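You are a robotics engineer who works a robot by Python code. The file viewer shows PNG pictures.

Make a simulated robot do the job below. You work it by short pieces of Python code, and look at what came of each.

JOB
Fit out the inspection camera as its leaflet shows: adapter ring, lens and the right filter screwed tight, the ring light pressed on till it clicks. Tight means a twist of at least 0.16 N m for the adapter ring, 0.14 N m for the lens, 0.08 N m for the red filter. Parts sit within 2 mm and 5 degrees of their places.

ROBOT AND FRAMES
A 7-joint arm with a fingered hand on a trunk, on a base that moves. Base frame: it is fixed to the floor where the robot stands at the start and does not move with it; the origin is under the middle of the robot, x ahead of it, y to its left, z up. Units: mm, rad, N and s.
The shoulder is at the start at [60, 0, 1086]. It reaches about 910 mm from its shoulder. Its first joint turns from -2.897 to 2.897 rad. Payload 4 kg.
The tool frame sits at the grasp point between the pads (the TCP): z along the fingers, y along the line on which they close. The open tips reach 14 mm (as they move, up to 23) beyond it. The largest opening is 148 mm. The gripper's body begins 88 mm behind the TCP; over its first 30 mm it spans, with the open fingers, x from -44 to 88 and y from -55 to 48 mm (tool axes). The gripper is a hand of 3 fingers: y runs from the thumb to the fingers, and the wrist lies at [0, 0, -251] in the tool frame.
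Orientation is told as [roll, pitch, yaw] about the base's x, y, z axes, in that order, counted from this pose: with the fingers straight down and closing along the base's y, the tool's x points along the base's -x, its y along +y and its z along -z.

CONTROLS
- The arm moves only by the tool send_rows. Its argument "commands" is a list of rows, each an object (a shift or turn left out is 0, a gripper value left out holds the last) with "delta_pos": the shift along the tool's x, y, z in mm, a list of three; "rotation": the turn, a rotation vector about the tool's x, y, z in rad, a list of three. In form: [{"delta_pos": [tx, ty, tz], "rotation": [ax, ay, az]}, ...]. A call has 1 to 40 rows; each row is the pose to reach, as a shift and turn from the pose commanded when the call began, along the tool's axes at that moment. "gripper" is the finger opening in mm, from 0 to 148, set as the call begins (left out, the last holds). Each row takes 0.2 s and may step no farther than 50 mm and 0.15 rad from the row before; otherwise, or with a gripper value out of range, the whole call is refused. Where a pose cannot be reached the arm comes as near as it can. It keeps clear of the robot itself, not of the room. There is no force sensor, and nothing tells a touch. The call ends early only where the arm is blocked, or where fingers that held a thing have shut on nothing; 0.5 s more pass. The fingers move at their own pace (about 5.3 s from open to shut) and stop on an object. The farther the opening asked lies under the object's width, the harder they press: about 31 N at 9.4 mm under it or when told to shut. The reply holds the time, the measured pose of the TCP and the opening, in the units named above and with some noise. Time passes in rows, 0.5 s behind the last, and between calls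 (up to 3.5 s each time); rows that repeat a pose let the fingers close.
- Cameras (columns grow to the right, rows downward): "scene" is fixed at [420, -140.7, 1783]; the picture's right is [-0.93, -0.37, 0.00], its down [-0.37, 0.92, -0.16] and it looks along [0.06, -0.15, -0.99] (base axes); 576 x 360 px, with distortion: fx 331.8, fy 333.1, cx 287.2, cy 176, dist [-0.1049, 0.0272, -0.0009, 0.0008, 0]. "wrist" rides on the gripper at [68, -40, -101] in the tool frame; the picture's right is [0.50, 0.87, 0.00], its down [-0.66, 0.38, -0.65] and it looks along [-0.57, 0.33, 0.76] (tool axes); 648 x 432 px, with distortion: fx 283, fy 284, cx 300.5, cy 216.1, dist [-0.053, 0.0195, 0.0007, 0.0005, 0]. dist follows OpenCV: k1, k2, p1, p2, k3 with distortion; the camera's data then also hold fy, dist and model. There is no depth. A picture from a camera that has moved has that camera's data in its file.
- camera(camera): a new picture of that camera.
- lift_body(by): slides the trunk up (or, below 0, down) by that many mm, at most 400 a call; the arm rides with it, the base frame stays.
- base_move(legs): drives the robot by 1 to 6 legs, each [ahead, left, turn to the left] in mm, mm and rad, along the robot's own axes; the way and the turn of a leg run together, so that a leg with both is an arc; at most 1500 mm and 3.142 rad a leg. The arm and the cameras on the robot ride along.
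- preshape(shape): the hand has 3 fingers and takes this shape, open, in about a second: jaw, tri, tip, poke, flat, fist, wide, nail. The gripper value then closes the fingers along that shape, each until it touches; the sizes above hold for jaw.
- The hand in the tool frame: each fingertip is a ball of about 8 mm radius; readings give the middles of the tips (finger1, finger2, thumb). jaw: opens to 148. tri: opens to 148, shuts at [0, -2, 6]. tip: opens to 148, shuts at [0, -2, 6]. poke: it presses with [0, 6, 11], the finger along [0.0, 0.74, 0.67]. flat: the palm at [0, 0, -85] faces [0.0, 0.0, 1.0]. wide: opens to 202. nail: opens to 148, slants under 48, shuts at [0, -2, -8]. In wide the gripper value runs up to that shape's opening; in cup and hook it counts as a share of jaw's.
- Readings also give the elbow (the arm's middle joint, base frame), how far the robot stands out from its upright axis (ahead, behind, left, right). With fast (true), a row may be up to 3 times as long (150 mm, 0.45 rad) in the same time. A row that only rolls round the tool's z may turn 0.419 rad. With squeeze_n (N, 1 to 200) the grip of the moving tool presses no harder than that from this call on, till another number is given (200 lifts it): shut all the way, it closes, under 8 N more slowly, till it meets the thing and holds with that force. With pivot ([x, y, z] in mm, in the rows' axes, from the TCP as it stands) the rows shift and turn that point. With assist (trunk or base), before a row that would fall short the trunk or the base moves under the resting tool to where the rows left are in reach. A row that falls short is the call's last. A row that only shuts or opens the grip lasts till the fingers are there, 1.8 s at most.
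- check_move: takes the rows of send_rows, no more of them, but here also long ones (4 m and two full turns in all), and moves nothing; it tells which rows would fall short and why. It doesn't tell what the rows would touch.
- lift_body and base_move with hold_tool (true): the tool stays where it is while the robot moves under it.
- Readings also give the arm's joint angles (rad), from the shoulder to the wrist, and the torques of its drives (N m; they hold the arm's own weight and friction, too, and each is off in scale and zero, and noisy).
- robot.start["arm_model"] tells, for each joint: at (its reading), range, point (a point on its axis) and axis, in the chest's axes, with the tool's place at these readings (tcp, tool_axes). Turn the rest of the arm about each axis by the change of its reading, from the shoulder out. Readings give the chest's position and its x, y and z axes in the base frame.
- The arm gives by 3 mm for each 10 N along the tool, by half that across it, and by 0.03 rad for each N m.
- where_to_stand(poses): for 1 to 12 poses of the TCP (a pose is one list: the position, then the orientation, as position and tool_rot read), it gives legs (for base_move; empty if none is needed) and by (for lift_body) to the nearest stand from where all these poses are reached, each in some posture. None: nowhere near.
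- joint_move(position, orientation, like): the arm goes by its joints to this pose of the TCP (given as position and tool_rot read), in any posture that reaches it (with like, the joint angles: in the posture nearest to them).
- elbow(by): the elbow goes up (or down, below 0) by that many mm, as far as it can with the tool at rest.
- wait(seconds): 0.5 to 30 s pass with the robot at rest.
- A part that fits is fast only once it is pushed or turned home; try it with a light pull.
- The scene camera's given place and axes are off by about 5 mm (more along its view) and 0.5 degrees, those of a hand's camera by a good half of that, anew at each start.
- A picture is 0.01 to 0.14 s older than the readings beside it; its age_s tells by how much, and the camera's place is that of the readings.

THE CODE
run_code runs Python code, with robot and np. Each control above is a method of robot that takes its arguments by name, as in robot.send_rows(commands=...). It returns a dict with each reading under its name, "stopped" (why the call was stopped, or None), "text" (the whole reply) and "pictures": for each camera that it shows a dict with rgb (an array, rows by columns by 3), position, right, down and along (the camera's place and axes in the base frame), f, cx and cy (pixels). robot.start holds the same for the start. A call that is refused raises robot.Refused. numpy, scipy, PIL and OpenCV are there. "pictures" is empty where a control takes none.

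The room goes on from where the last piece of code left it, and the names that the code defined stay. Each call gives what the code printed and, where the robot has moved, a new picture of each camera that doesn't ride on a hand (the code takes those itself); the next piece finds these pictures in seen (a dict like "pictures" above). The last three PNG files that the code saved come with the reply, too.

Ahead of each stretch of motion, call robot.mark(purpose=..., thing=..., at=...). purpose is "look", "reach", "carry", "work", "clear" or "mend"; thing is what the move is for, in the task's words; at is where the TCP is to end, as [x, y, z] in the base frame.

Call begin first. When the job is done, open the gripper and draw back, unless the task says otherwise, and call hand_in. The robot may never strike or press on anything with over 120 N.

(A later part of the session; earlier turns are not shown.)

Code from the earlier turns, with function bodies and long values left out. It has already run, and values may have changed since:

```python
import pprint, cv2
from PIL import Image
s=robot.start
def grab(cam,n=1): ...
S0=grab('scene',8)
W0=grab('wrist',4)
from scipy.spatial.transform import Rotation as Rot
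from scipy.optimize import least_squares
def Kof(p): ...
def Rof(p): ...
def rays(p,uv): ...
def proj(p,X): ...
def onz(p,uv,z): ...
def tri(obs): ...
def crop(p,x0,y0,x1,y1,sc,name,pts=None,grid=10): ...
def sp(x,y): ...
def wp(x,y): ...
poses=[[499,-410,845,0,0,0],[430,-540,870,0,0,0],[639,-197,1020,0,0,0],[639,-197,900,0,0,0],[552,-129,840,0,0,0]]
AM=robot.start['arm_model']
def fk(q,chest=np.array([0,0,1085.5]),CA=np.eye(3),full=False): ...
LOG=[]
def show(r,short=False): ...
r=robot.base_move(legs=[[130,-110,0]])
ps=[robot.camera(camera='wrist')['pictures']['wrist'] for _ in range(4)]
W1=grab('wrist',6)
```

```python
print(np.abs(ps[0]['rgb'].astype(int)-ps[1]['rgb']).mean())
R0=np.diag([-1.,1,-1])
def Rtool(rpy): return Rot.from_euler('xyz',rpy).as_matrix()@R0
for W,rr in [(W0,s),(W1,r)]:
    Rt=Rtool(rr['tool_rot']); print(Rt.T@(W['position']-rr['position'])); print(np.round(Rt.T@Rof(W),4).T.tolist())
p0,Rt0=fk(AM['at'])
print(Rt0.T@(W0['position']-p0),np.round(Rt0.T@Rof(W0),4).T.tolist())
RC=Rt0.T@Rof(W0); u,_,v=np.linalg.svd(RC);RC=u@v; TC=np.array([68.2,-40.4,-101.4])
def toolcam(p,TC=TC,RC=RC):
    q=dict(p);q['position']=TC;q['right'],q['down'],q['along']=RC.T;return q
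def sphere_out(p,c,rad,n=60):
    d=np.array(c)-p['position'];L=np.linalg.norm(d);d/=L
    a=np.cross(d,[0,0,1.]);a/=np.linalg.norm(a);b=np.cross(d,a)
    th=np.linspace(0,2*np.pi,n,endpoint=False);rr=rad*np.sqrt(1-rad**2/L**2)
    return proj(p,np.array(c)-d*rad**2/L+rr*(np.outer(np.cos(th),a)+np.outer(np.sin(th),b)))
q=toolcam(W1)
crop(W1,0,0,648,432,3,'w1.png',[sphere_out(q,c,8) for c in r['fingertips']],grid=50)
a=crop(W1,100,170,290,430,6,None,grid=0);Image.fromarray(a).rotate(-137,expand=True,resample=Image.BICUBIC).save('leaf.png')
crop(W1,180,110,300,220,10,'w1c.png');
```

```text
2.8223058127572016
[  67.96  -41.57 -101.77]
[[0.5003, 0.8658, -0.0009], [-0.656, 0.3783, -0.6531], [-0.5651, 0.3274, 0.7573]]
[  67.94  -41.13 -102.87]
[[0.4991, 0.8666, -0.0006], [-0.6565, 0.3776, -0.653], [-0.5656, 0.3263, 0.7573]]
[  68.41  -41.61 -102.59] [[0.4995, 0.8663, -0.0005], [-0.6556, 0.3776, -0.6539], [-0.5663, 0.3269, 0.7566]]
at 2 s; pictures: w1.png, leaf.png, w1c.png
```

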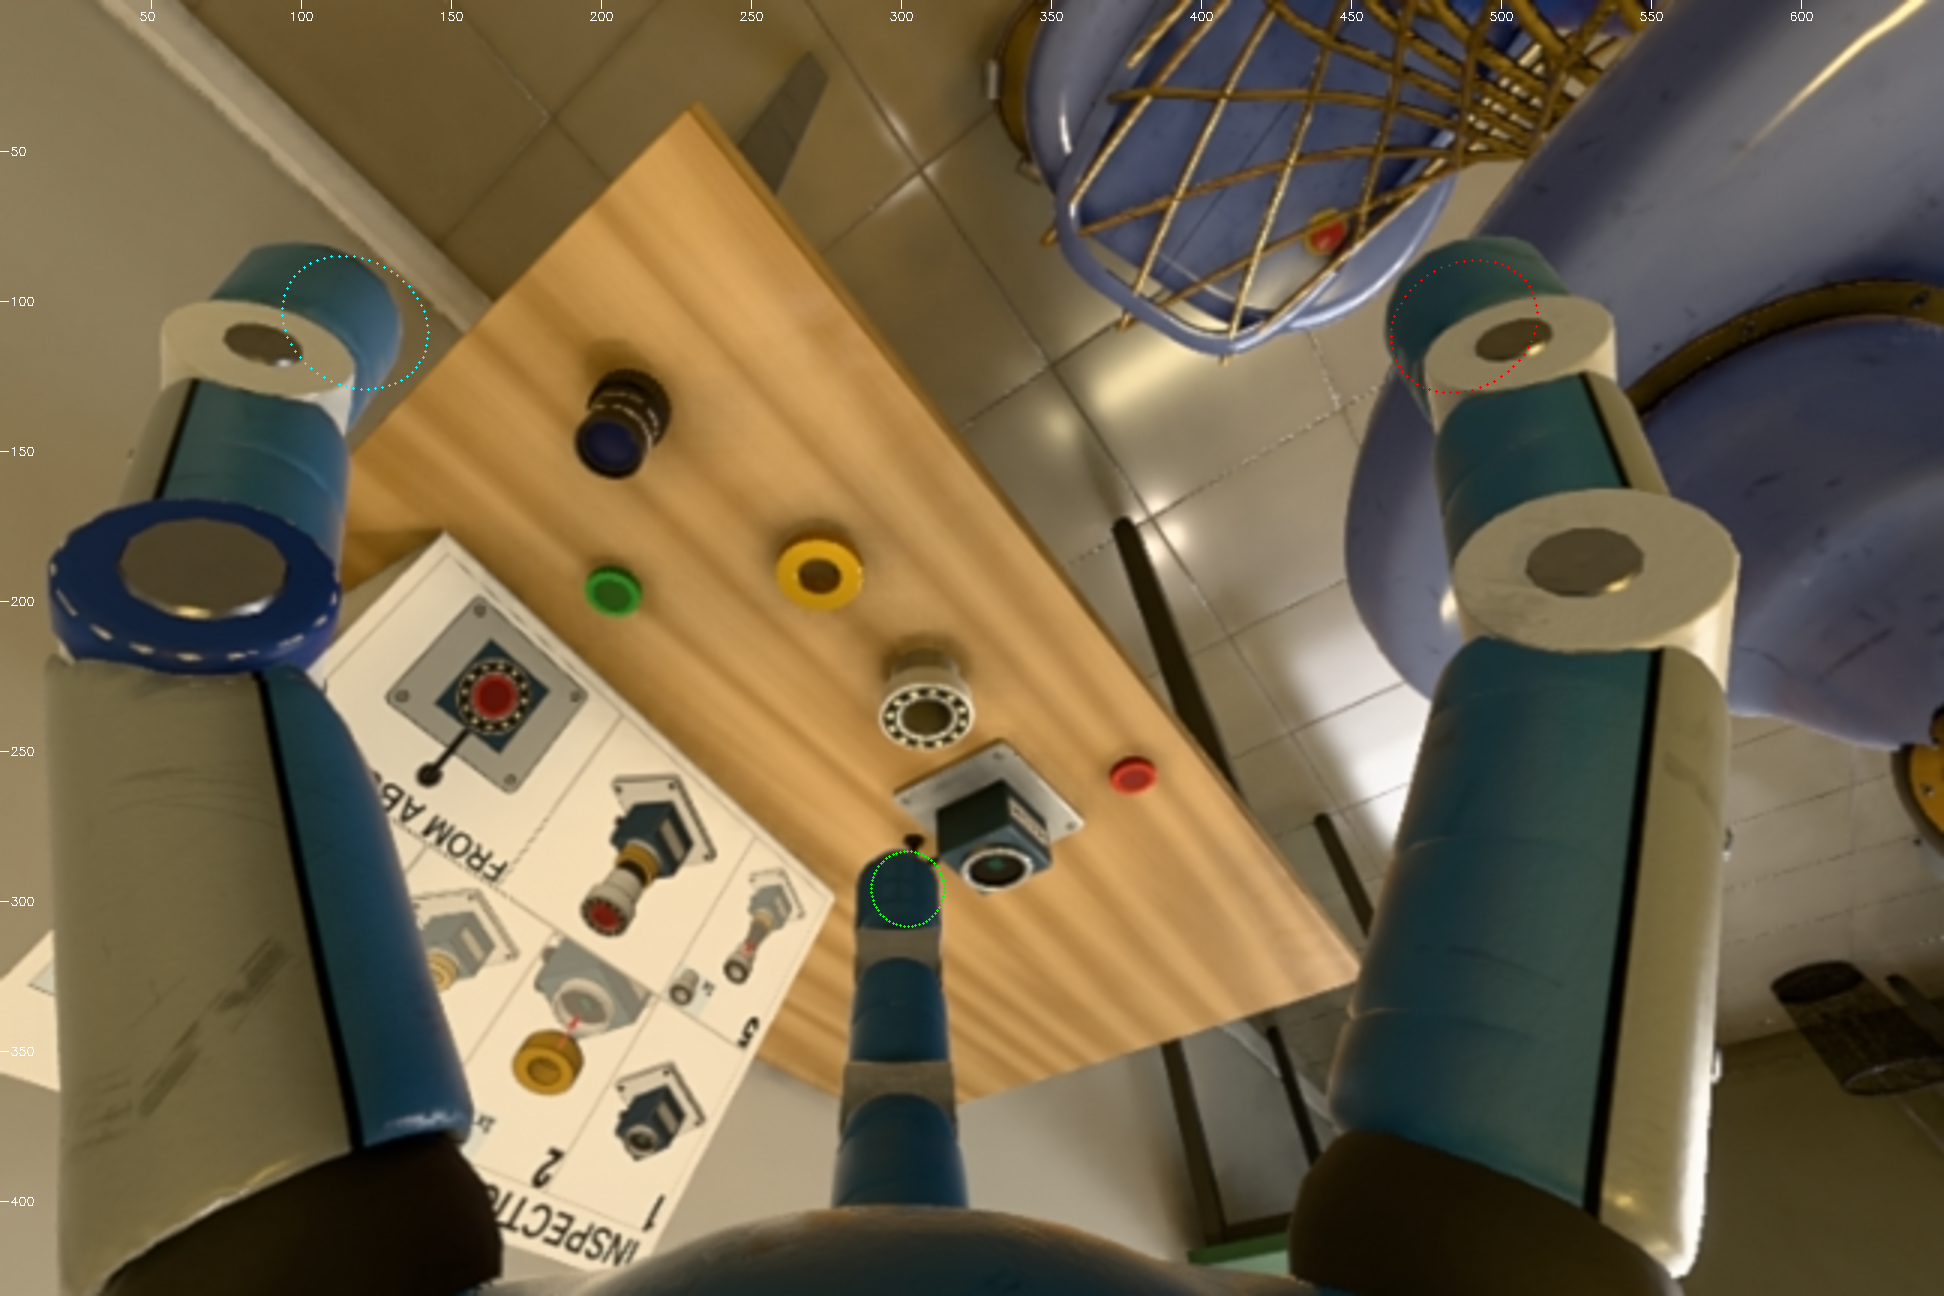

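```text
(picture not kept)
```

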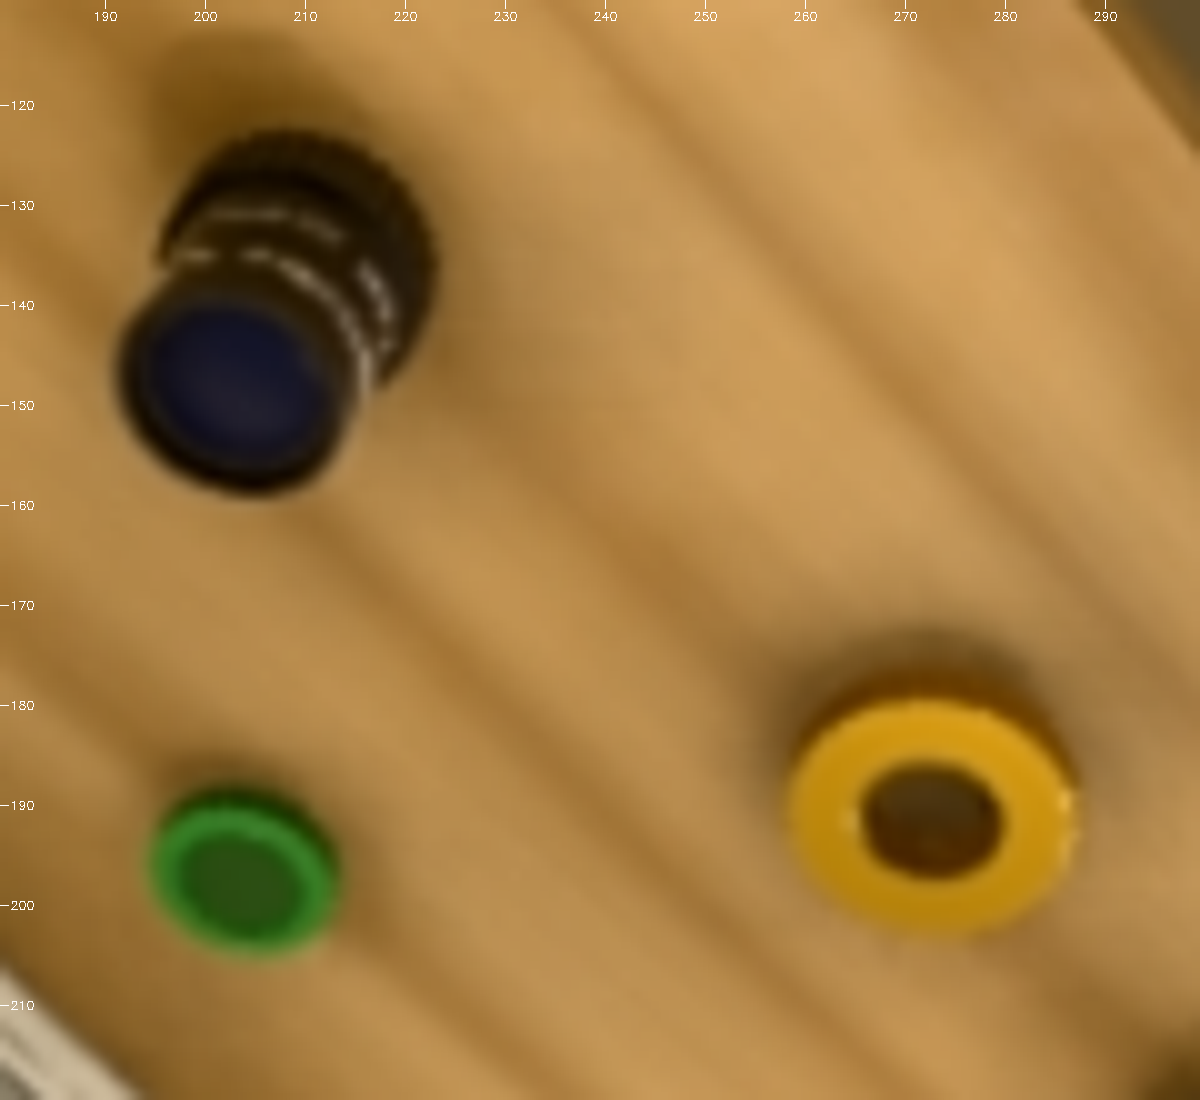

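```python
TCg=np.array([68.1,-41.4,-102.4])
def toolpose(p):
    Rt=Rof(p)@RC.T; return p['position']-Rt@TCg,Rt
def rpy(Rt): return Rot.from_matrix(Rt@R0).as_euler('xyz')
CMD={'p':toolpose(W1)[0],'R':toolpose(W1)[1],'yaw':0.0}
def rows_for(poses):
    return [{'delta_pos':(CMD['R'].T@(np.array(p)-CMD['p'])).tolist(),'rotation':Rot.from_matrix(CMD['R'].T@R).as_rotvec().tolist()} for p,R in poses]
def send(poses,yaw=None,short=True,**kw):
    r=robot.send_rows(commands=rows_for(poses),**kw)
    CMD['p']=np.array(poses[-1][0],float);CMD['R']=poses[-1][1]
    if yaw is not None: CMD['yaw']=yaw
    show(r,short); LOG[-1]['cmd']=(CMD['p'].copy(),CMD['R'].copy())
    if r['stopped']: print(r['text'])
    return r
def ease(n): 
    t=np.arange(1,n+1)/n; return 0.35*t+0.65*(t*t*(3-2*t))
def go(p,yaw=None,n=None,step=25,tilt=(0,0),hold=0,**kw):
    p=np.array(p,float); y0=CMD['yaw']; yaw=y0 if yaw is None else yaw
    if n is None: n=max(2,int(np.ceil(max(np.linalg.norm(p-CMD['p'])/step,abs(yaw-y0)/0.105))))
    t0=Rot.from_matrix(CMD['R']@Rtool([0,0,y0]).T).as_rotvec(); t1=np.array([tilt[0],tilt[1],0])
    poses=[(CMD['p']+(p-CMD['p'])*e,Rot.from_rotvec(t0+(t1-t0)*e).as_matrix()@Rtool([0,0,y0+(yaw-y0)*e])) for e in ease(n)]
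    poses+= [poses[-1]]*hold
    return send(poses,yaw,**kw)
WS={'W0':W0,'W1':W1}
def look(name,n=6,save=True):
    p=grab('wrist',n);p['log']=LOG[-1];WS[name]=p
    tp,Rt=toolpose(p);print(name,'tool by cam',tp,np.round(rpy(Rt),4).tolist(),'cmd',CMD['p'])
    if save: crop(p,0,0,648,432,3,'w.png',grid=50)
    return p
r=go([455,-424,985],0,n=10,gripper=95,short=False)
look('W2');
```

```text
time: 4.2
position: [453.1, -422.4, 984.5]
tool_rot: [0.0, -0.001, 0.001]
opening: 92.5
shape: jaw
fingertips: [[47.0, 29.5, 5.5], [-47.1, 28.2, 6.9], [0.1, -55.3, 6.2]]
joint angles: [-1.262, -0.698, -1.775, 1.936, -0.756, 1.166, -1.785]
joint torques: [1.05, 9.95, 7.45, -6.68, 0.1, -0.24, -0.04]
elbow: [158.2, -331.4, 1341.4]
joints allow a turn about the tool's z of: [5.236, -1.571]
trunk travel left (down, up): [-521.0, 69.0]
robot x, y, heading: [129.4, -111.5, 0.003]
stands out: [396.0, 343.0, 345.0, 395.0]
chest position: [130.1, -110.4, 1085.5]
chest axes: [[1.0, 0.0018, 0.0001], [-0.0018, 1.0, 0.0001], [-0.0001, -0.0001, 1.0]] 
stopped: None
W2 tool by cam [ 454.78 -422.28  984.37] [-0.0004, 0.0002, 0.0024] cmd [ 455. -424.  985.]
at 4 s; pictures: scene, w.png
```

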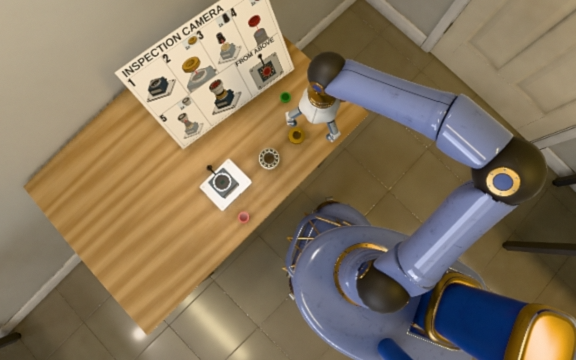

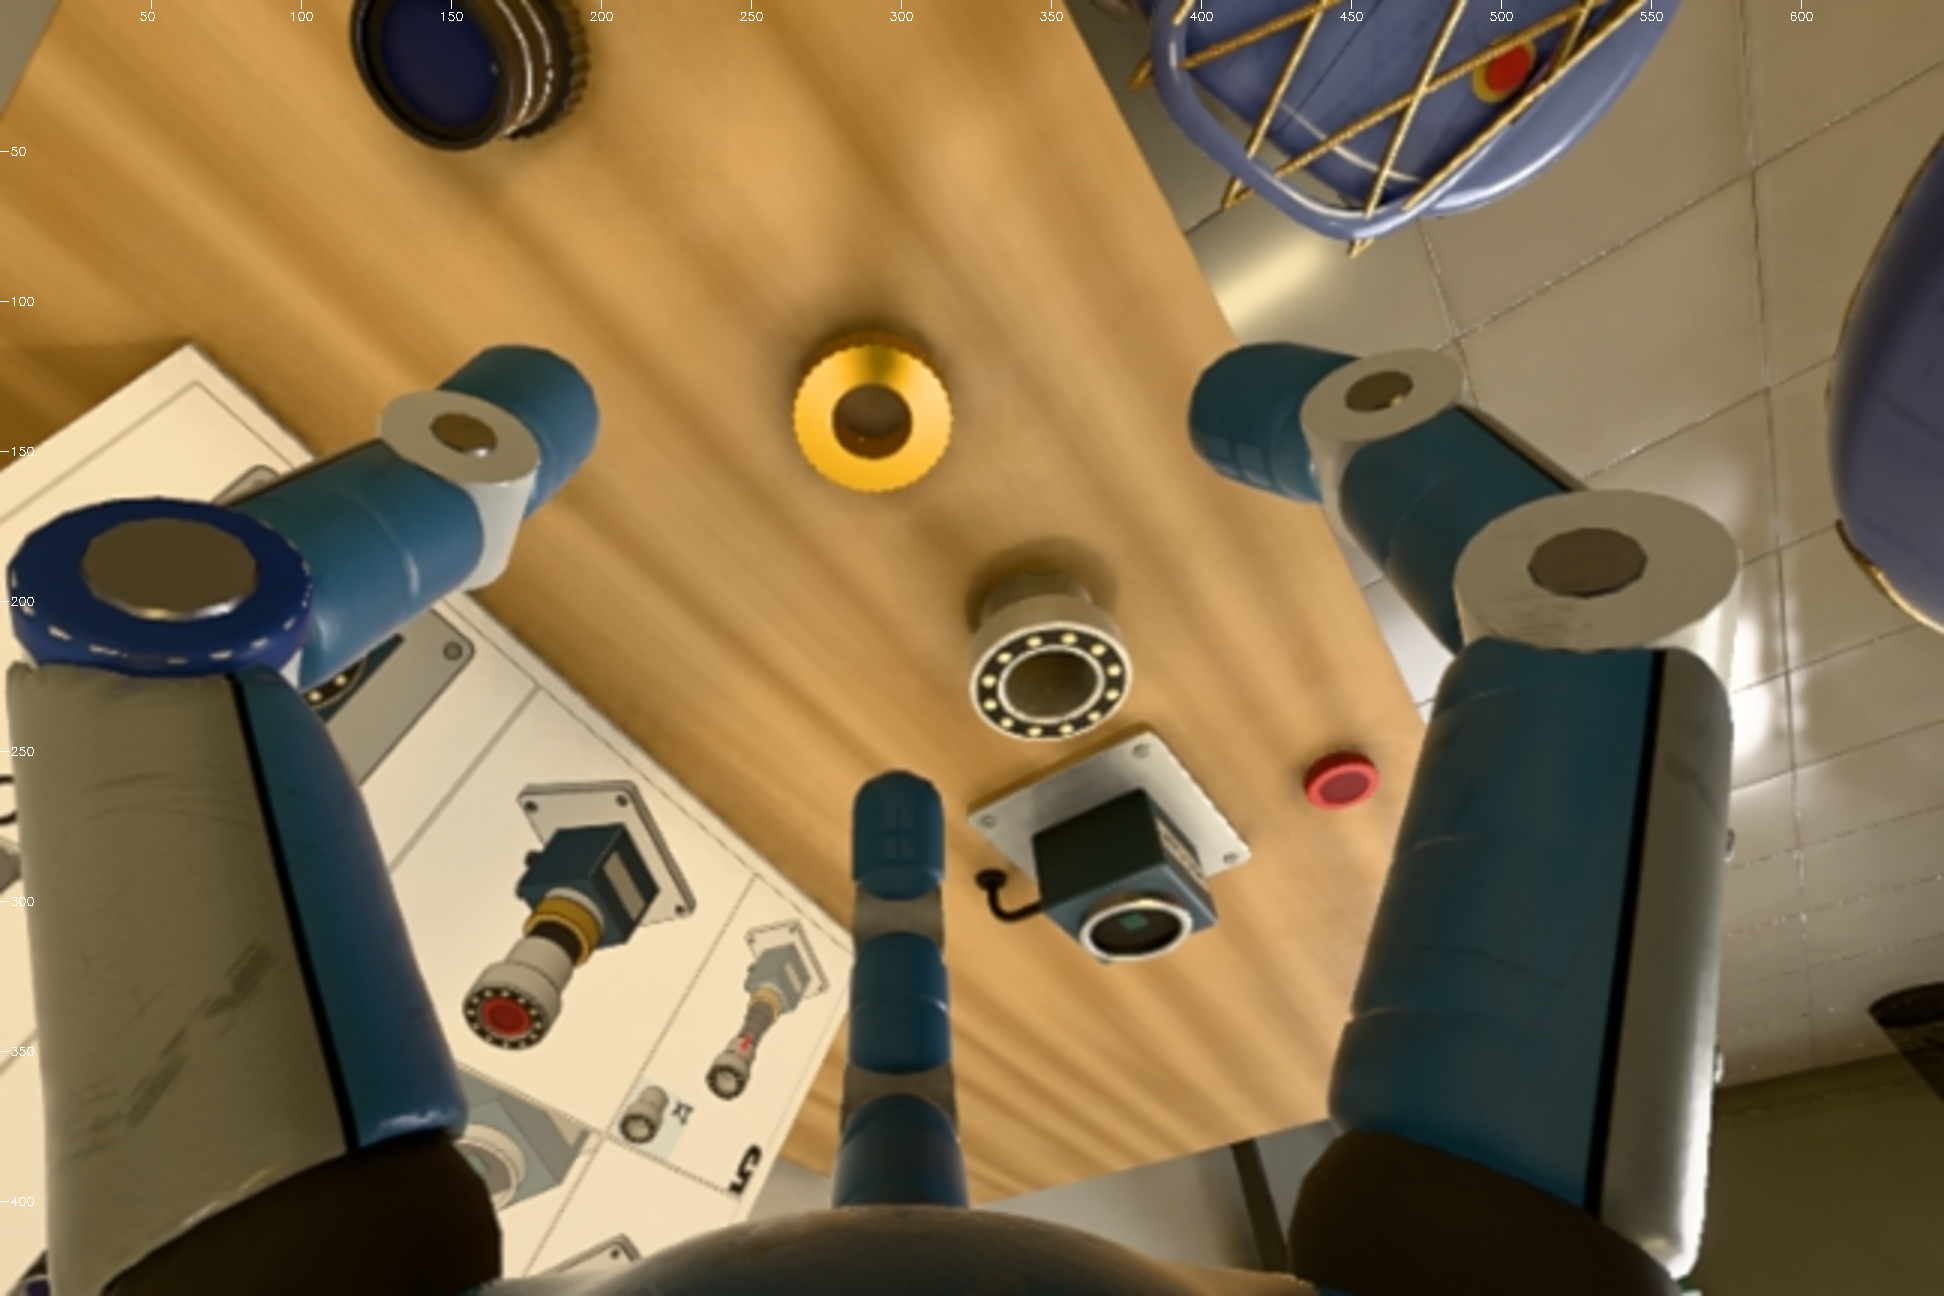

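```python
from scipy.ndimage import map_coordinates, gaussian_filter1d
def circ(c,rad,th=None,n=72,nrm=None):
    th=np.linspace(0,2*np.pi,n,endpoint=False) if th is None else th
    P=rad*np.c_[np.cos(th),np.sin(th),0*th]
    if nrm is not None: P=P@Rot.from_rotvec([nrm[0],nrm[1],0]).as_matrix().T
    return np.array(c[:3])+P
def edges(p,c,rad,sign=0,win=2.0,arc=None,n=72,wts=(.3,.5,.2),minstep=6,mask=None,nrm=None):
    # sign +1: brighter outside. arc: (centre,half width) in deg, 0 = the side toward the camera
    th=np.linspace(0,2*np.pi,n,endpoint=False)
    if arc is not None:
        a0=np.arctan2(p['position'][1]-c[1],p['position'][0]-c[0]); keep=np.zeros(n,bool)
        for ac,hw in np.array(arc,float).reshape(-1,2):
            keep|=np.abs((th-a0-np.radians(ac)+np.pi)%(2*np.pi)-np.pi)<=np.radians(hw)
        th=th[keep]
    U=proj(p,circ(c,rad,th,nrm=nrm));T=proj(p,circ(c,rad,th+1e-3,nrm=nrm))-U;N=np.c_[T[:,1],-T[:,0]];N/=np.linalg.norm(N,axis=1)[:,None]
    N*=np.sign(((U-proj(p,c[:3]))*N).sum(1))[:,None]
    ss=np.arange(-win-1,win+1.01,0.1);out=[]
    img=p['rgb'].astype(float)
    H,Wd=img.shape[:2]
    Q=U[:,None,:]+N[:,None,:]*ss[None,:,None]
    V=np.stack([map_coordinates(img[...,k],[Q[...,1],Q[...,0]],order=3,mode='nearest') for k in range(3)],-1)
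    G=gaussian_filter1d(V,4,axis=1,order=1)*10
    g=np.linalg.norm(G,axis=2)/1.7 if sign==0 else sign*(G@np.array(wts))
    for i in range(len(U)):
        if not(2<U[i,0]<Wd-3 and 2<U[i,1]<H-3): continue
        if mask is not None and mask[int(U[i,1]),int(U[i,0])]: continue
        j=10+np.argmax(g[i,10:-10])
        if j<=10 or j>=len(ss)-11 or g[i,j]<minstep: continue
        out.append(Q[i,j])
    return np.array(out).reshape(-1,2)
def cres(p,uv,c,rad,nrm=None):
    Rn=np.eye(3) if nrm is None else Rot.from_rotvec([nrm[0],nrm[1],0]).as_matrix()
    d=rays(p,uv)@Rn;o=(p['position']-np.array(c[:3]))@Rn
    X=o+d*(-o[2]/d[:,2])[:,None];th=np.arctan2(X[:,1],X[:,0])
    U=proj(p,circ(c,rad,th,nrm=nrm));T=proj(p,circ(c,rad,th+1e-3,nrm=nrm))-U;N=np.c_[T[:,1],-T[:,0]];N/=np.linalg.norm(N,axis=1)[:,None]
    return ((uv-U)*N).sum(1)
W2=WS['W2']
init={}
for n,a,b,c in [('ad',wp(569,657),wp(819,576),wp(872,421)),('li',wp(685,781),wp(926,716),wp(1050,683)),('mo',wp(778,915),wp(998,867),wp(1135,929)),('red',wp(912,830),wp(1133,777),wp(1342,784)),('lens',None,wp(610,444),wp(438,57))]:
    X,e=tri([(w,u) for w,u in [(W0,a),(W1,b),(W2,c)] if u is not None]);init[n]=X;print(n,X,e)
crop(W2,255,95,335,175,14,'a.png',[proj(W2,circ(init['ad'],12)),proj(W2,circ(init['ad'],24))])
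crop(W2,315,175,470,330,9,'b.png',[proj(W2,circ(init['li'],16.5)),proj(W2,circ(init['li'],28)),proj(W2,circ(init['mo'],21)),proj(W2,circ(init['red'],16))]);
```

```text
ad [ 494.99 -412.31  839.99] [0.8, 0.7, 0.4]
li [ 541.21 -313.24  863.78] [0.8, 0.8, 0.5]
mo [ 630.11 -201.78  882.58] [0.6, 0.5, 0.3]
red [ 547.63 -132.49  830.84] [1.0, 0.9, 0.9]
lens [ 453.95 -540.91  870.48] [0.6, 0.6]
at 4 s; pictures: a.png, b.png
```

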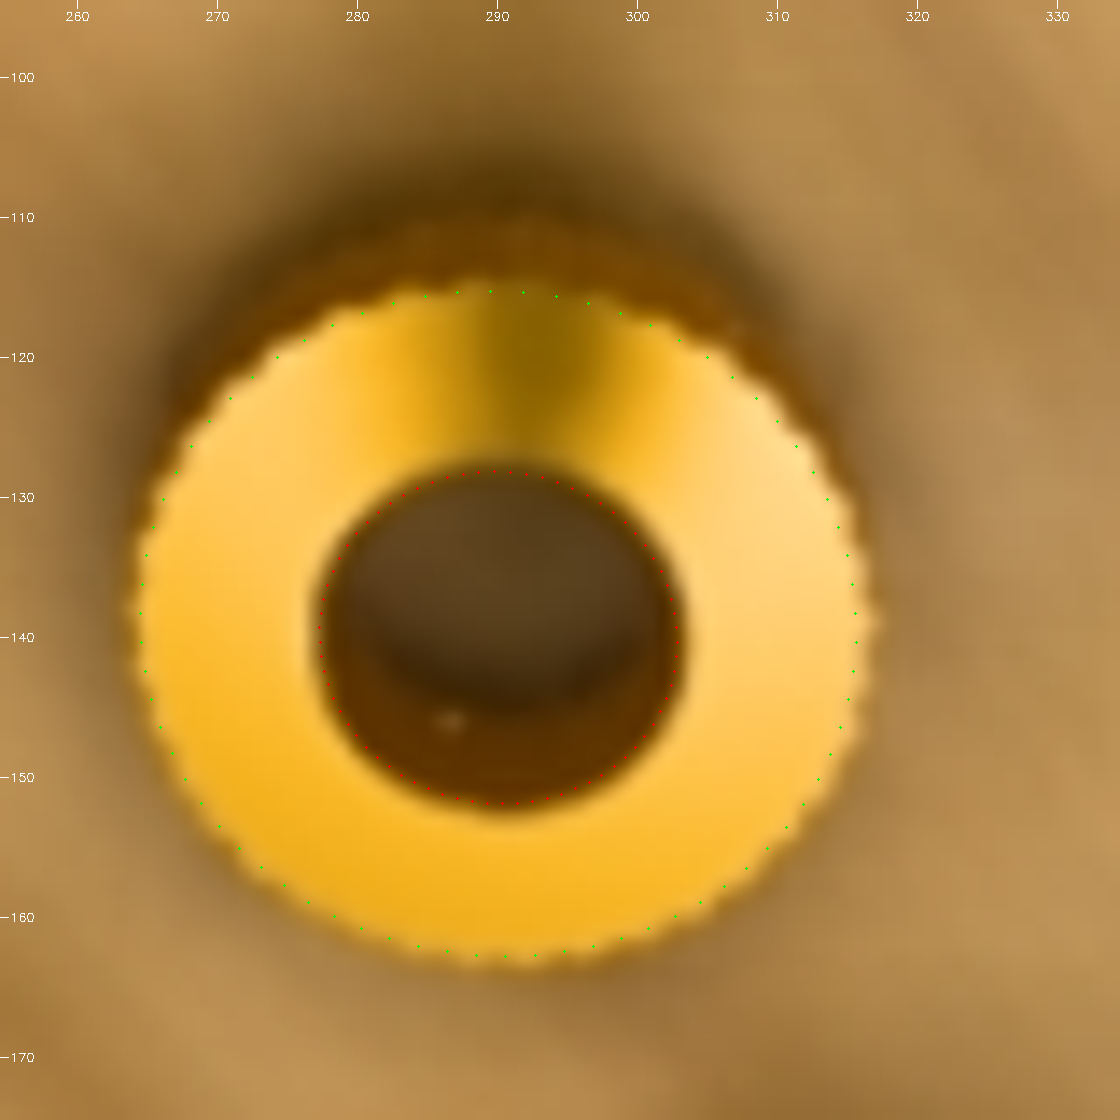

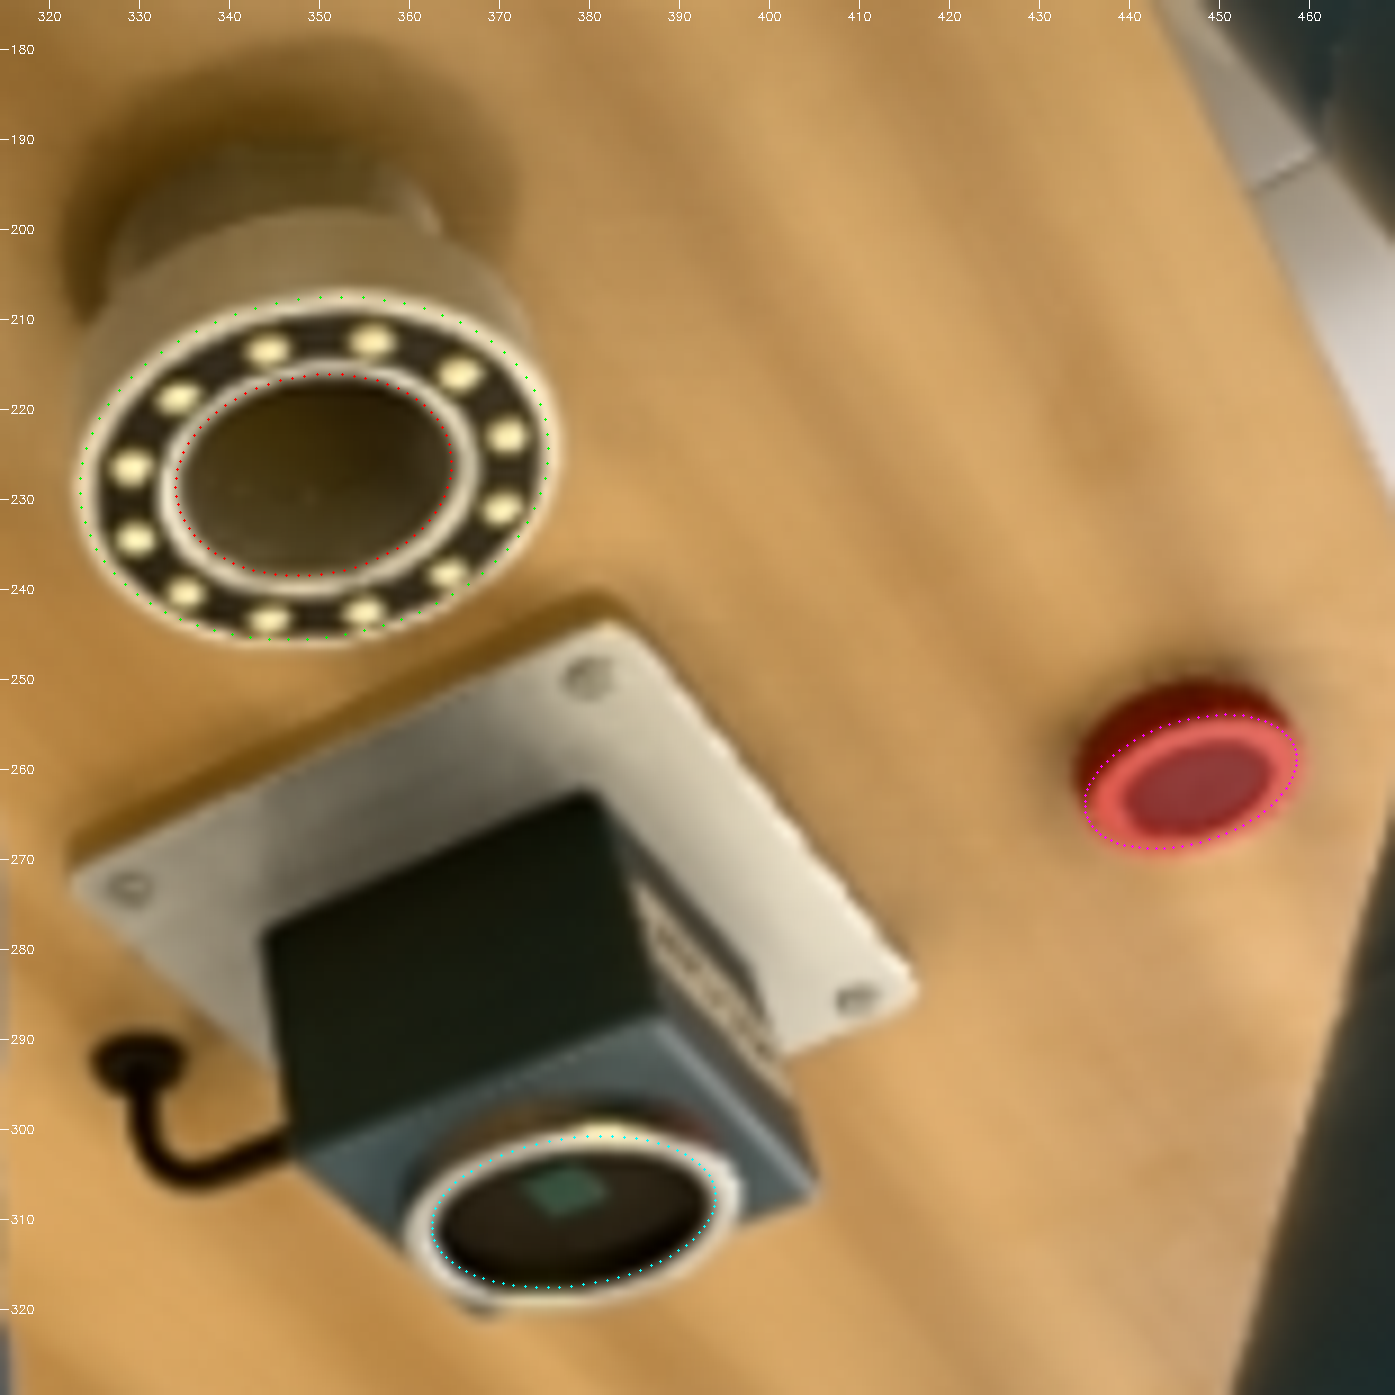

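```python
CMD['p']=CMD['p']+np.array([-0.6,1.6,-0.5])
robot.mark(purpose='reach',thing='adapter ring',at=[495,-412,840])
r=go([495,-412.3,882],0,n=6,gripper=74,short=False)
W3=look('W3');
```

```text
time: 5.9
position: [491.8, -410.5, 882.9]
tool_rot: [0.0, -0.001, 0.001]
opening: 73.2
shape: jaw
fingertips: [[39.2, 22.1, 5.3], [-39.6, 22.1, 5.9], [0.1, -45.1, 5.5]]
joint angles: [-1.524, -0.855, -2.025, 1.957, -0.951, 0.986, -1.597]
joint torques: [1.08, 12.4, 8.01, -5.0, 0.07, -0.2, 0.0]
elbow: [215.7, -374.1, 1294.1]
joints allow a turn about the tool's z of: [4.887, -1.571]
trunk travel left (down, up): [-521.0, 69.0]
robot x, y, heading: [129.4, -111.5, 0.003]
stands out: [432.0, 343.0, 345.0, 381.0]
chest position: [130.1, -110.5, 1085.5]
chest axes: [[1.0, 0.0018, 0.0], [-0.0018, 1.0, 0.0001], [0.0, -0.0001, 1.0]] 
stopped: None
W3 tool by cam [ 492.47 -409.7   882.47] [0.0013, 0.0013, 0.0024] cmd [ 495.  -412.3  882. ]
at 6 s; pictures: scene, w.png
```

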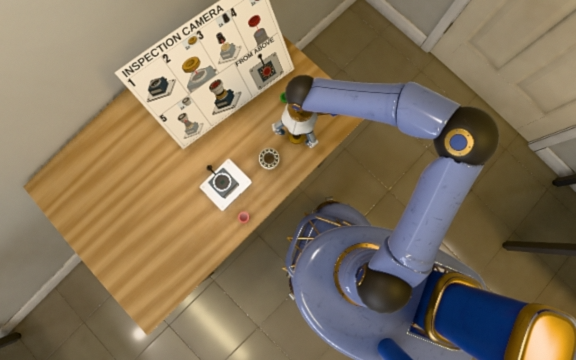

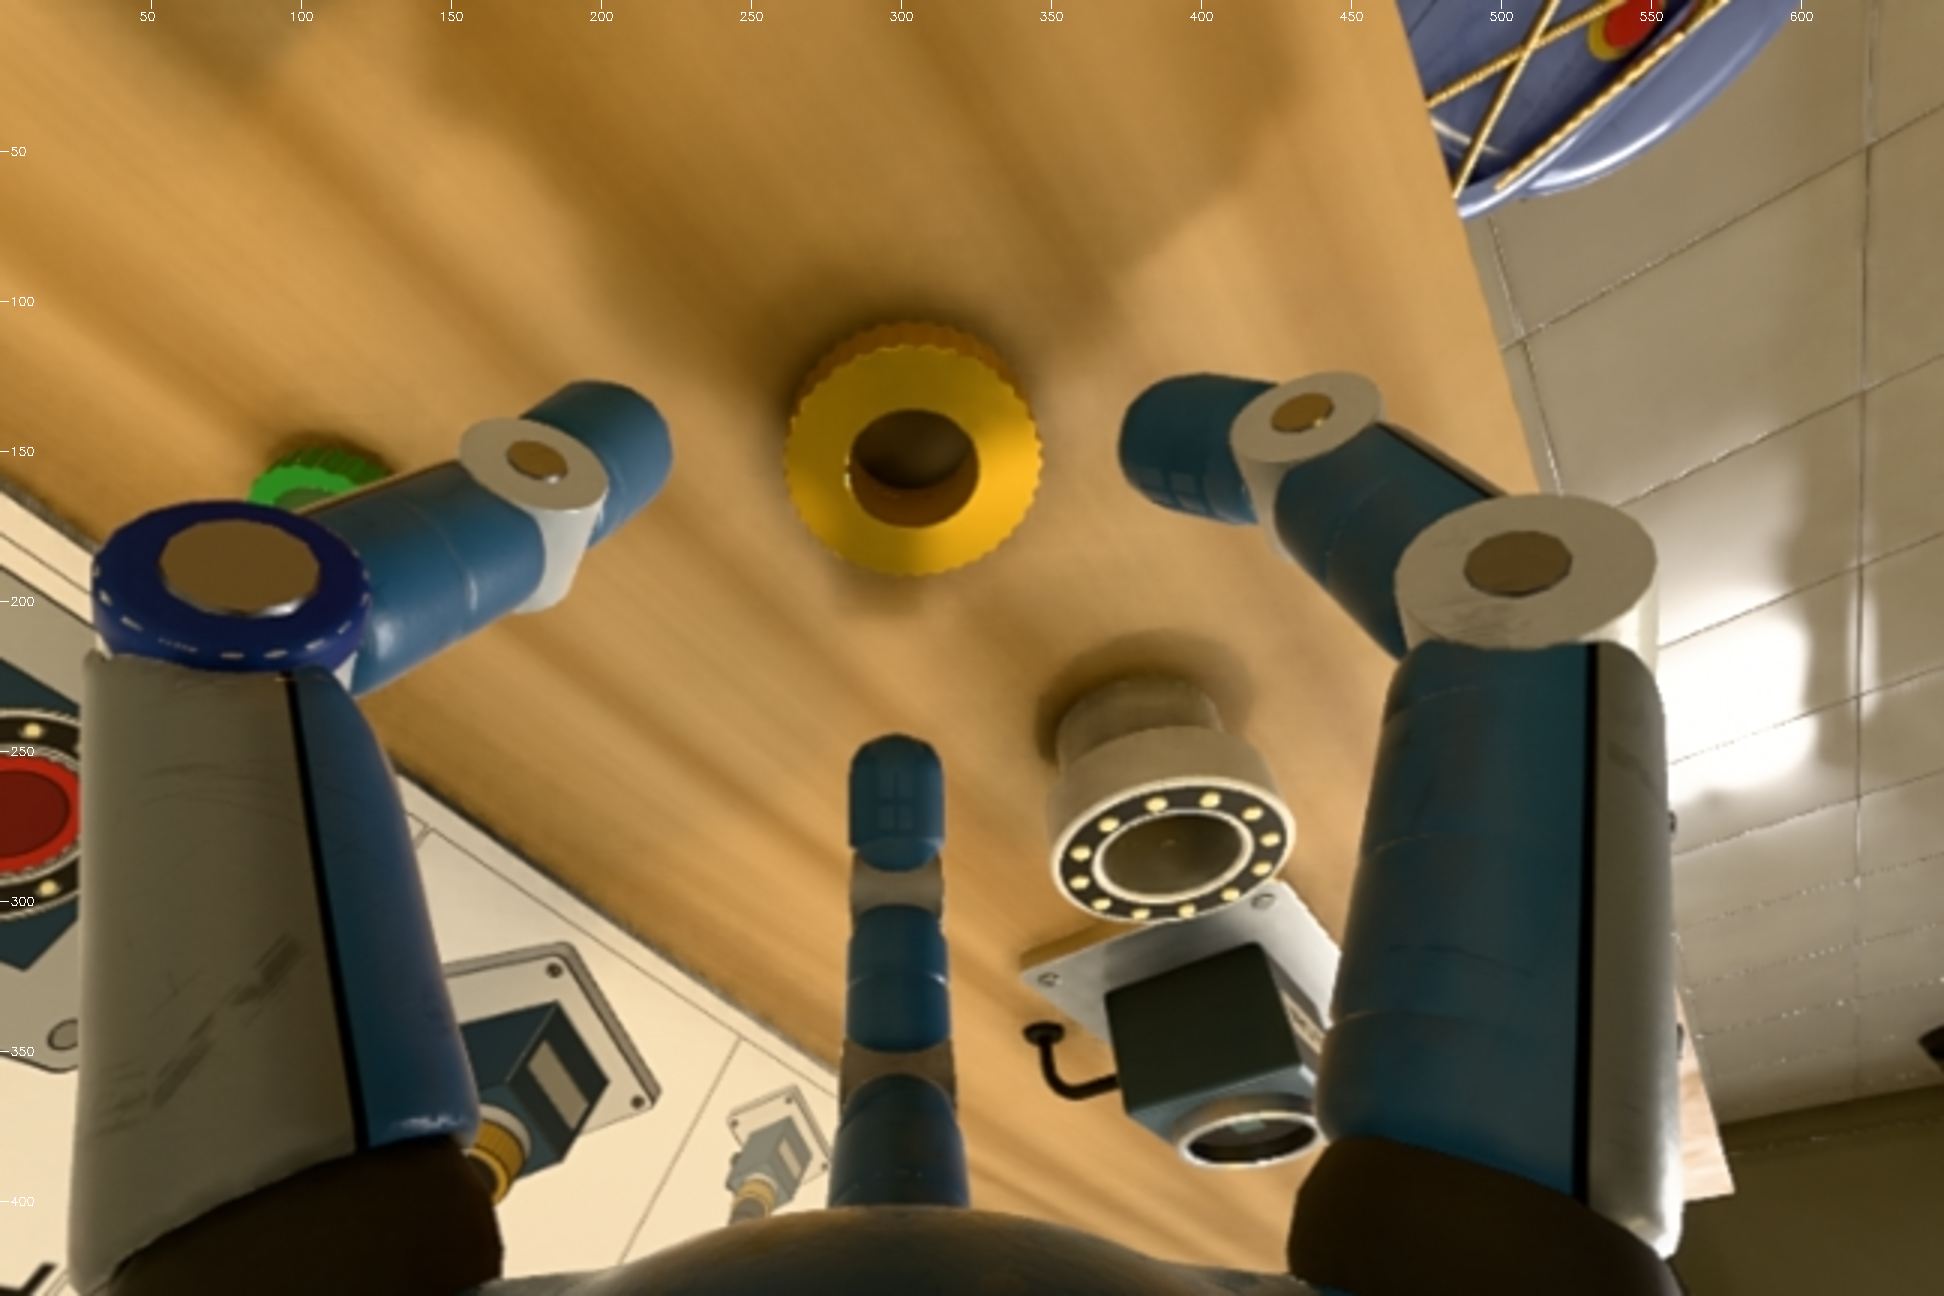

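```python
W3b=look('W3b',save=False); print(np.abs(W3b['rgb'].astype(float)-W3['rgb']).mean()); del WS['W3b']
def blob(p,uv,sign=1,rad=2.5):
    g=p['rgb'].astype(float).mean(2)*sign; u,v=uv
    for it in range(12):
        xs,ys=np.meshgrid(np.arange(-rad*1.5,rad*1.5+.01,.25),np.arange(-rad*1.5,rad*1.5+.01,.25))
        V=map_coordinates(g,[v+ys,u+xs],order=1);w=np.exp(-(xs**2+ys**2)/(2*(rad*.7)**2))
        m=(V*w).sum()/w.sum();V=np.clip(V-m,0,None)*w
        u+=(V*xs).sum()/V.sum();v+=(V*ys).sum()/V.sum()
    return np.array([u,v])
# model: circles name -> [x,y,z,r]; groups share x,y (and z)
PAR={'ad.x':495,'ad.y':-412.3,'ad.z':840,'ad.ri':12.4,'ad.ro':24.5,
     'li.x':541.2,'li.y':-313.2,'li.z':863.8,'li.ri':16.3,'li.rl':22.7,'li.ph':0.,'li.dl':0.5,
     'mo.x':630.1,'mo.y':-201.8,'mo.z':882.6,'mo.ri':20,
     'red.x':547.6,'red.y':-132.5,'red.z':830.8,'red.ri':11.5,'red.ro':16.5}
COBS={} # (view,obj,radius key,z key) -> uv
POBS={} # (view,point) -> uv
LOBS={} # view -> (idx, uv)
HE=np.zeros(6); DV={}
def camof(name,he=None,dv=None):
    he=HE if he is None else he; dv=DV.get(name,np.zeros(6)) if dv is None else dv
    p=WS[name]
    if 'tp' not in p: p['tp']=toolpose(p)
    tp,Rt=p['tp'];tp=tp+dv[:3];Rt=Rot.from_rotvec(dv[3:]*1e-3).as_matrix()@Rt
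    q=dict(p);q['position']=tp+Rt@(TCg+he[:3]);Rc=Rt@RC@Rot.from_rotvec(he[3:6]*1e-3).as_matrix();q['right'],q['down'],q['along']=Rc.T;q['tool']=(tp,Rt)
    return q
def C(o,P=None,z='z'):
    P=PAR if P is None else P; return np.array([P[o+'.x'],P[o+'.y'],P[o+'.'+z]])
def leds(P=None):
    P=PAR if P is None else P
    return circ(C('li',P)+[0,0,P['li.dl']],P['li.rl'],P['li.ph']*0.01+np.arange(12)*np.pi/6)
q=camof('W2');X=onz(q,[344.4,213.4],864)[0]-C('li');PAR['li.ph']=100*np.arctan2(X[1],X[0]);print(X,np.hypot(*X[:2]))
def addc(v,o,rk,zk='z',**kw):
    uv=edges(camof(v),C(o,z=zk),PAR[o+'.'+rk],**kw)
    if len(uv)>=6: COBS[(v,o,rk,zk)]=uv
    else: print('few',v,o,rk,len(uv))
def addl(v,idx=range(12)):
    q=camof(v);U=proj(q,leds());rad=max(1.0,2.2*283/np.linalg.norm(C('li')-q['position'])*1.3)
    idx=list(idx);LOBS[v]=(idx,np.array([blob(q,U[i],1,rad) for i in idx]))
def addp(name,obs):
    for v,uv in obs.items(): POBS[(v,name)]=np.array(uv,float)
    if name+'.x' not in PAR:
        X,e=tri([(camof(v),uv) for v,uv in obs.items()]);PAR[name+'.x'],PAR[name+'.y'],PAR[name+'.z']=X
EXTRA=[]
def ba(verbose=True,sp_=0.7,sr_=1.0):
    global HE
    keys=list(PAR);views=sorted({k[0] for k in COBS}|{k[0] for k in POBS}|set(LOBS))
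    x0=np.r_[[PAR[k] for k in keys],HE,np.concatenate([DV.get(v,np.zeros(6)) for v in views])];nk=len(keys)
    def f(x,det=False):
        P=dict(zip(keys,x[:nk]));he=x[nk:nk+6];dv={v:x[nk+6+6*i:nk+12+6*i] for i,v in enumerate(views)}
        Q={v:camof(v,he,dv[v]) for v in views};R={}
        for (v,o,rk,zk),uv in COBS.items():
            R[(v,o,rk,zk)]=cres(Q[v],uv,C(o,P,zk),P[o+'.'+rk])/0.2*min(1,np.sqrt(8/len(uv)))
        for (v,o),uv in POBS.items(): R[(v,o)]=(proj(Q[v],C(o,P))[0]-uv)/0.25
        for v,(idx,uv) in LOBS.items(): R[(v,'led')]=(proj(Q[v],leds(P)[idx])-uv).ravel()/0.25
        R['he']=he/np.array([2,2,2,5,5,5]);R['dl']=np.array([(P['li.dl']-0.5)/1])
        R['reg']=(x[:nk]-x0[:nk])/200
        for v in views: R['dv',v]=dv[v]/np.array([sp_]*3+[sr_]*3)
        for i,e in enumerate(EXTRA): R['ex',i]=np.atleast_1d(e(P,Q,he))
        return R if det else np.concatenate(list(R.values()))
    sol=least_squares(f,x0,loss='soft_l1',f_scale=2.0,max_nfev=15);x=sol.x
    sd=np.sqrt(np.diag(np.linalg.inv(sol.jac.T@sol.jac)))
    PAR.update(zip(keys,x[:nk]));HE=x[nk:nk+6]
    for i,v in enumerate(views): DV[v]=x[nk+6+6*i:nk+12+6*i]
    if verbose:
        print('cost',round(sol.cost,1),'n',len(sol.fun));print('HE',HE,'sd',sd[nk:nk+6])
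        print('; '.join(f'{k} {x[i]:.2f}({sd[i]:.2f})' for i,k in enumerate(keys) if not k.startswith('f_')))
        for v in views: print(v,DV[v],camof(v)['tool'][0])
        print('big:',[(k,round(float(np.sqrt((r**2).mean())),1)) for k,r in f(x,True).items() if np.sqrt((r**2).mean())>1.3])
for v in ['W0','W1','W2','W3']:
    addc(v,'ad','ri',sign=1,win=4);addc(v,'li','ri',sign=1,win=2.5)
for v in ['W0','W1','W2']:
    addc(v,'mo','ri',sign=1,win=2)
def bl(v,x,y,s=-1,rad=2): return blob(WS[v],wp(x,y),s,rad)
addp('s1',{'W0':bl('W0',779,810,rad=1.3),'W1':bl('W1',998,756,rad=1.3),'W2':bl('W2',1141,750),'W3':bl('W3',1263,901,rad=3)})
addp('s2',{'W0':bl('W0',703,849,rad=1.3),'W1':bl('W1',907,801,rad=1.3),'W2':bl('W2',987,821),'W3':bl('W3',1048,979,rad=3)})
addp('s3',{'W1':bl('W1',1071,826,rad=1.3),'W2':bl('W2',1230,857)})
addp('f_l1',{'W0':bl('W0',476,835,rad=1.2),'W1':bl('W1',672,783,rad=1.2),'W2':bl('W2',623,800),'W3':bl('W3',555,969)})
addp('f_l2',{'W0':bl('W0',511,901,rad=1.2),'W1':bl('W1',703,856,rad=1.2),'W2':bl('W2',678,909),'W3':bl('W3',638,1101)})
addp('f_l3',{'W1':bl('W1',576,696,rad=2),'W2':bl('W2',453,651,rad=4)})
ba(False)
for v in ['W0','W1','W2','W3']:
    addc(v,'ad','ri',sign=1,win=1.5);addc(v,'li','ri',sign=1,win=1.5)
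for v in ['W1','W2','W3']: addl(v); addc(v,'ad','ro',sign=-1,wts=(.3,.7,-.6),win=1.5,minstep=3) if v!='W2' else addc(v,'ad','ro',sign=-1,win=1.5)
for v in ['W1','W2']: addc(v,'red','ri',sign=1,win=1.2,wts=(1,0,0))
ba()
q=camof('W3')
crop(q,250,90,360,200,12,'a.png',[proj(q,circ(C('ad'),PAR['ad.ri'])),proj(q,circ(C('ad'),PAR['ad.ro'])),proj(q,circ(C('ad')-[0,0,14],PAR['ad.ro'])),proj(q,circ(C('ad')-[0,0,20],PAR['ad.ri']))])
crop(q,330,200,450,400,7,'b.png',[proj(q,leds()),proj(q,circ(C('li')-[0,0,44],22.5)),proj(q,circ(C('li')-[0,0,18],29)),proj(q,circ(C('mo'),20))]);
```

```text
W3b tool by cam [ 492.47 -409.7   882.47] [0.0013, 0.0013, 0.0024] cmd [ 495.  -412.3  882. ]
3.0409927030940405
[-13.88 -16.68   0.2 ] 21.70164131228469
cost 595.2 n 1145
HE [ 0.01 -0.01 -0.02 -0.08  6.55  2.66] sd [2.   2.   2.   2.09 2.29 3.21]
ad.x 493.49(2.18); ad.y -409.50(2.24); ad.z 839.39(2.23); ad.ri 12.72(0.06); ad.ro 24.55(0.10); li.x 539.33(2.25); li.y -310.46(2.30); li.z 864.75(2.22); li.ri 16.35(0.08); li.rl 23.11(0.11); li.ph -224.94(0.44); li.dl 1.63(0.10); mo.x 631.24(2.50); mo.y -196.83(2.46); mo.z 882.62(2.35); mo.ri 20.42(0.12); red.x 544.23(2.67); red.y -131.51(2.95); red.z 835.50(2.80); red.ri 11.25(0.13); red.ro 16.50(200.00); s1.x 580.12(2.48); s1.y -225.22(2.59); s1.z 824.57(2.53); s2.x 650.42(2.62); s2.y -259.65(2.56); s2.z 831.38(2.46); s3.x 614.68(3.29); s3.y -134.25(3.66); s3.z 830.89(3.32)
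W0 [-0.39 -0.23  0.13 -1.22 -0.51 -0.22] [ 157.   -363.64 1133.92]
W1 [ 0.25  0.59 -0.23 -1.13  0.17  1.09] [ 291.22 -472.82 1133.25]
W2 [-0.52  0.76 -0.23  1.42  0.47 -0.9 ] [ 454.26 -421.52  984.14]
W3 [ 0.7  -1.38  0.33  1.27 -0.02  0.15] [ 493.17 -411.08  882.8 ]
big: [(('W0', 's1'), 4.2), (('W1', 's1'), 2.0), (('W2', 's1'), 3.0), (('W3', 's1'), 6.2), (('W0', 'f_l2'), 5.2), (('W1', 'f_l2'), 2.9), (('W1', 'led'), 5.1), (('W2', 'led'), 2.1), (('W3', 'led'), 11.9)]
at 6 s; pictures: a.png, b.png
```

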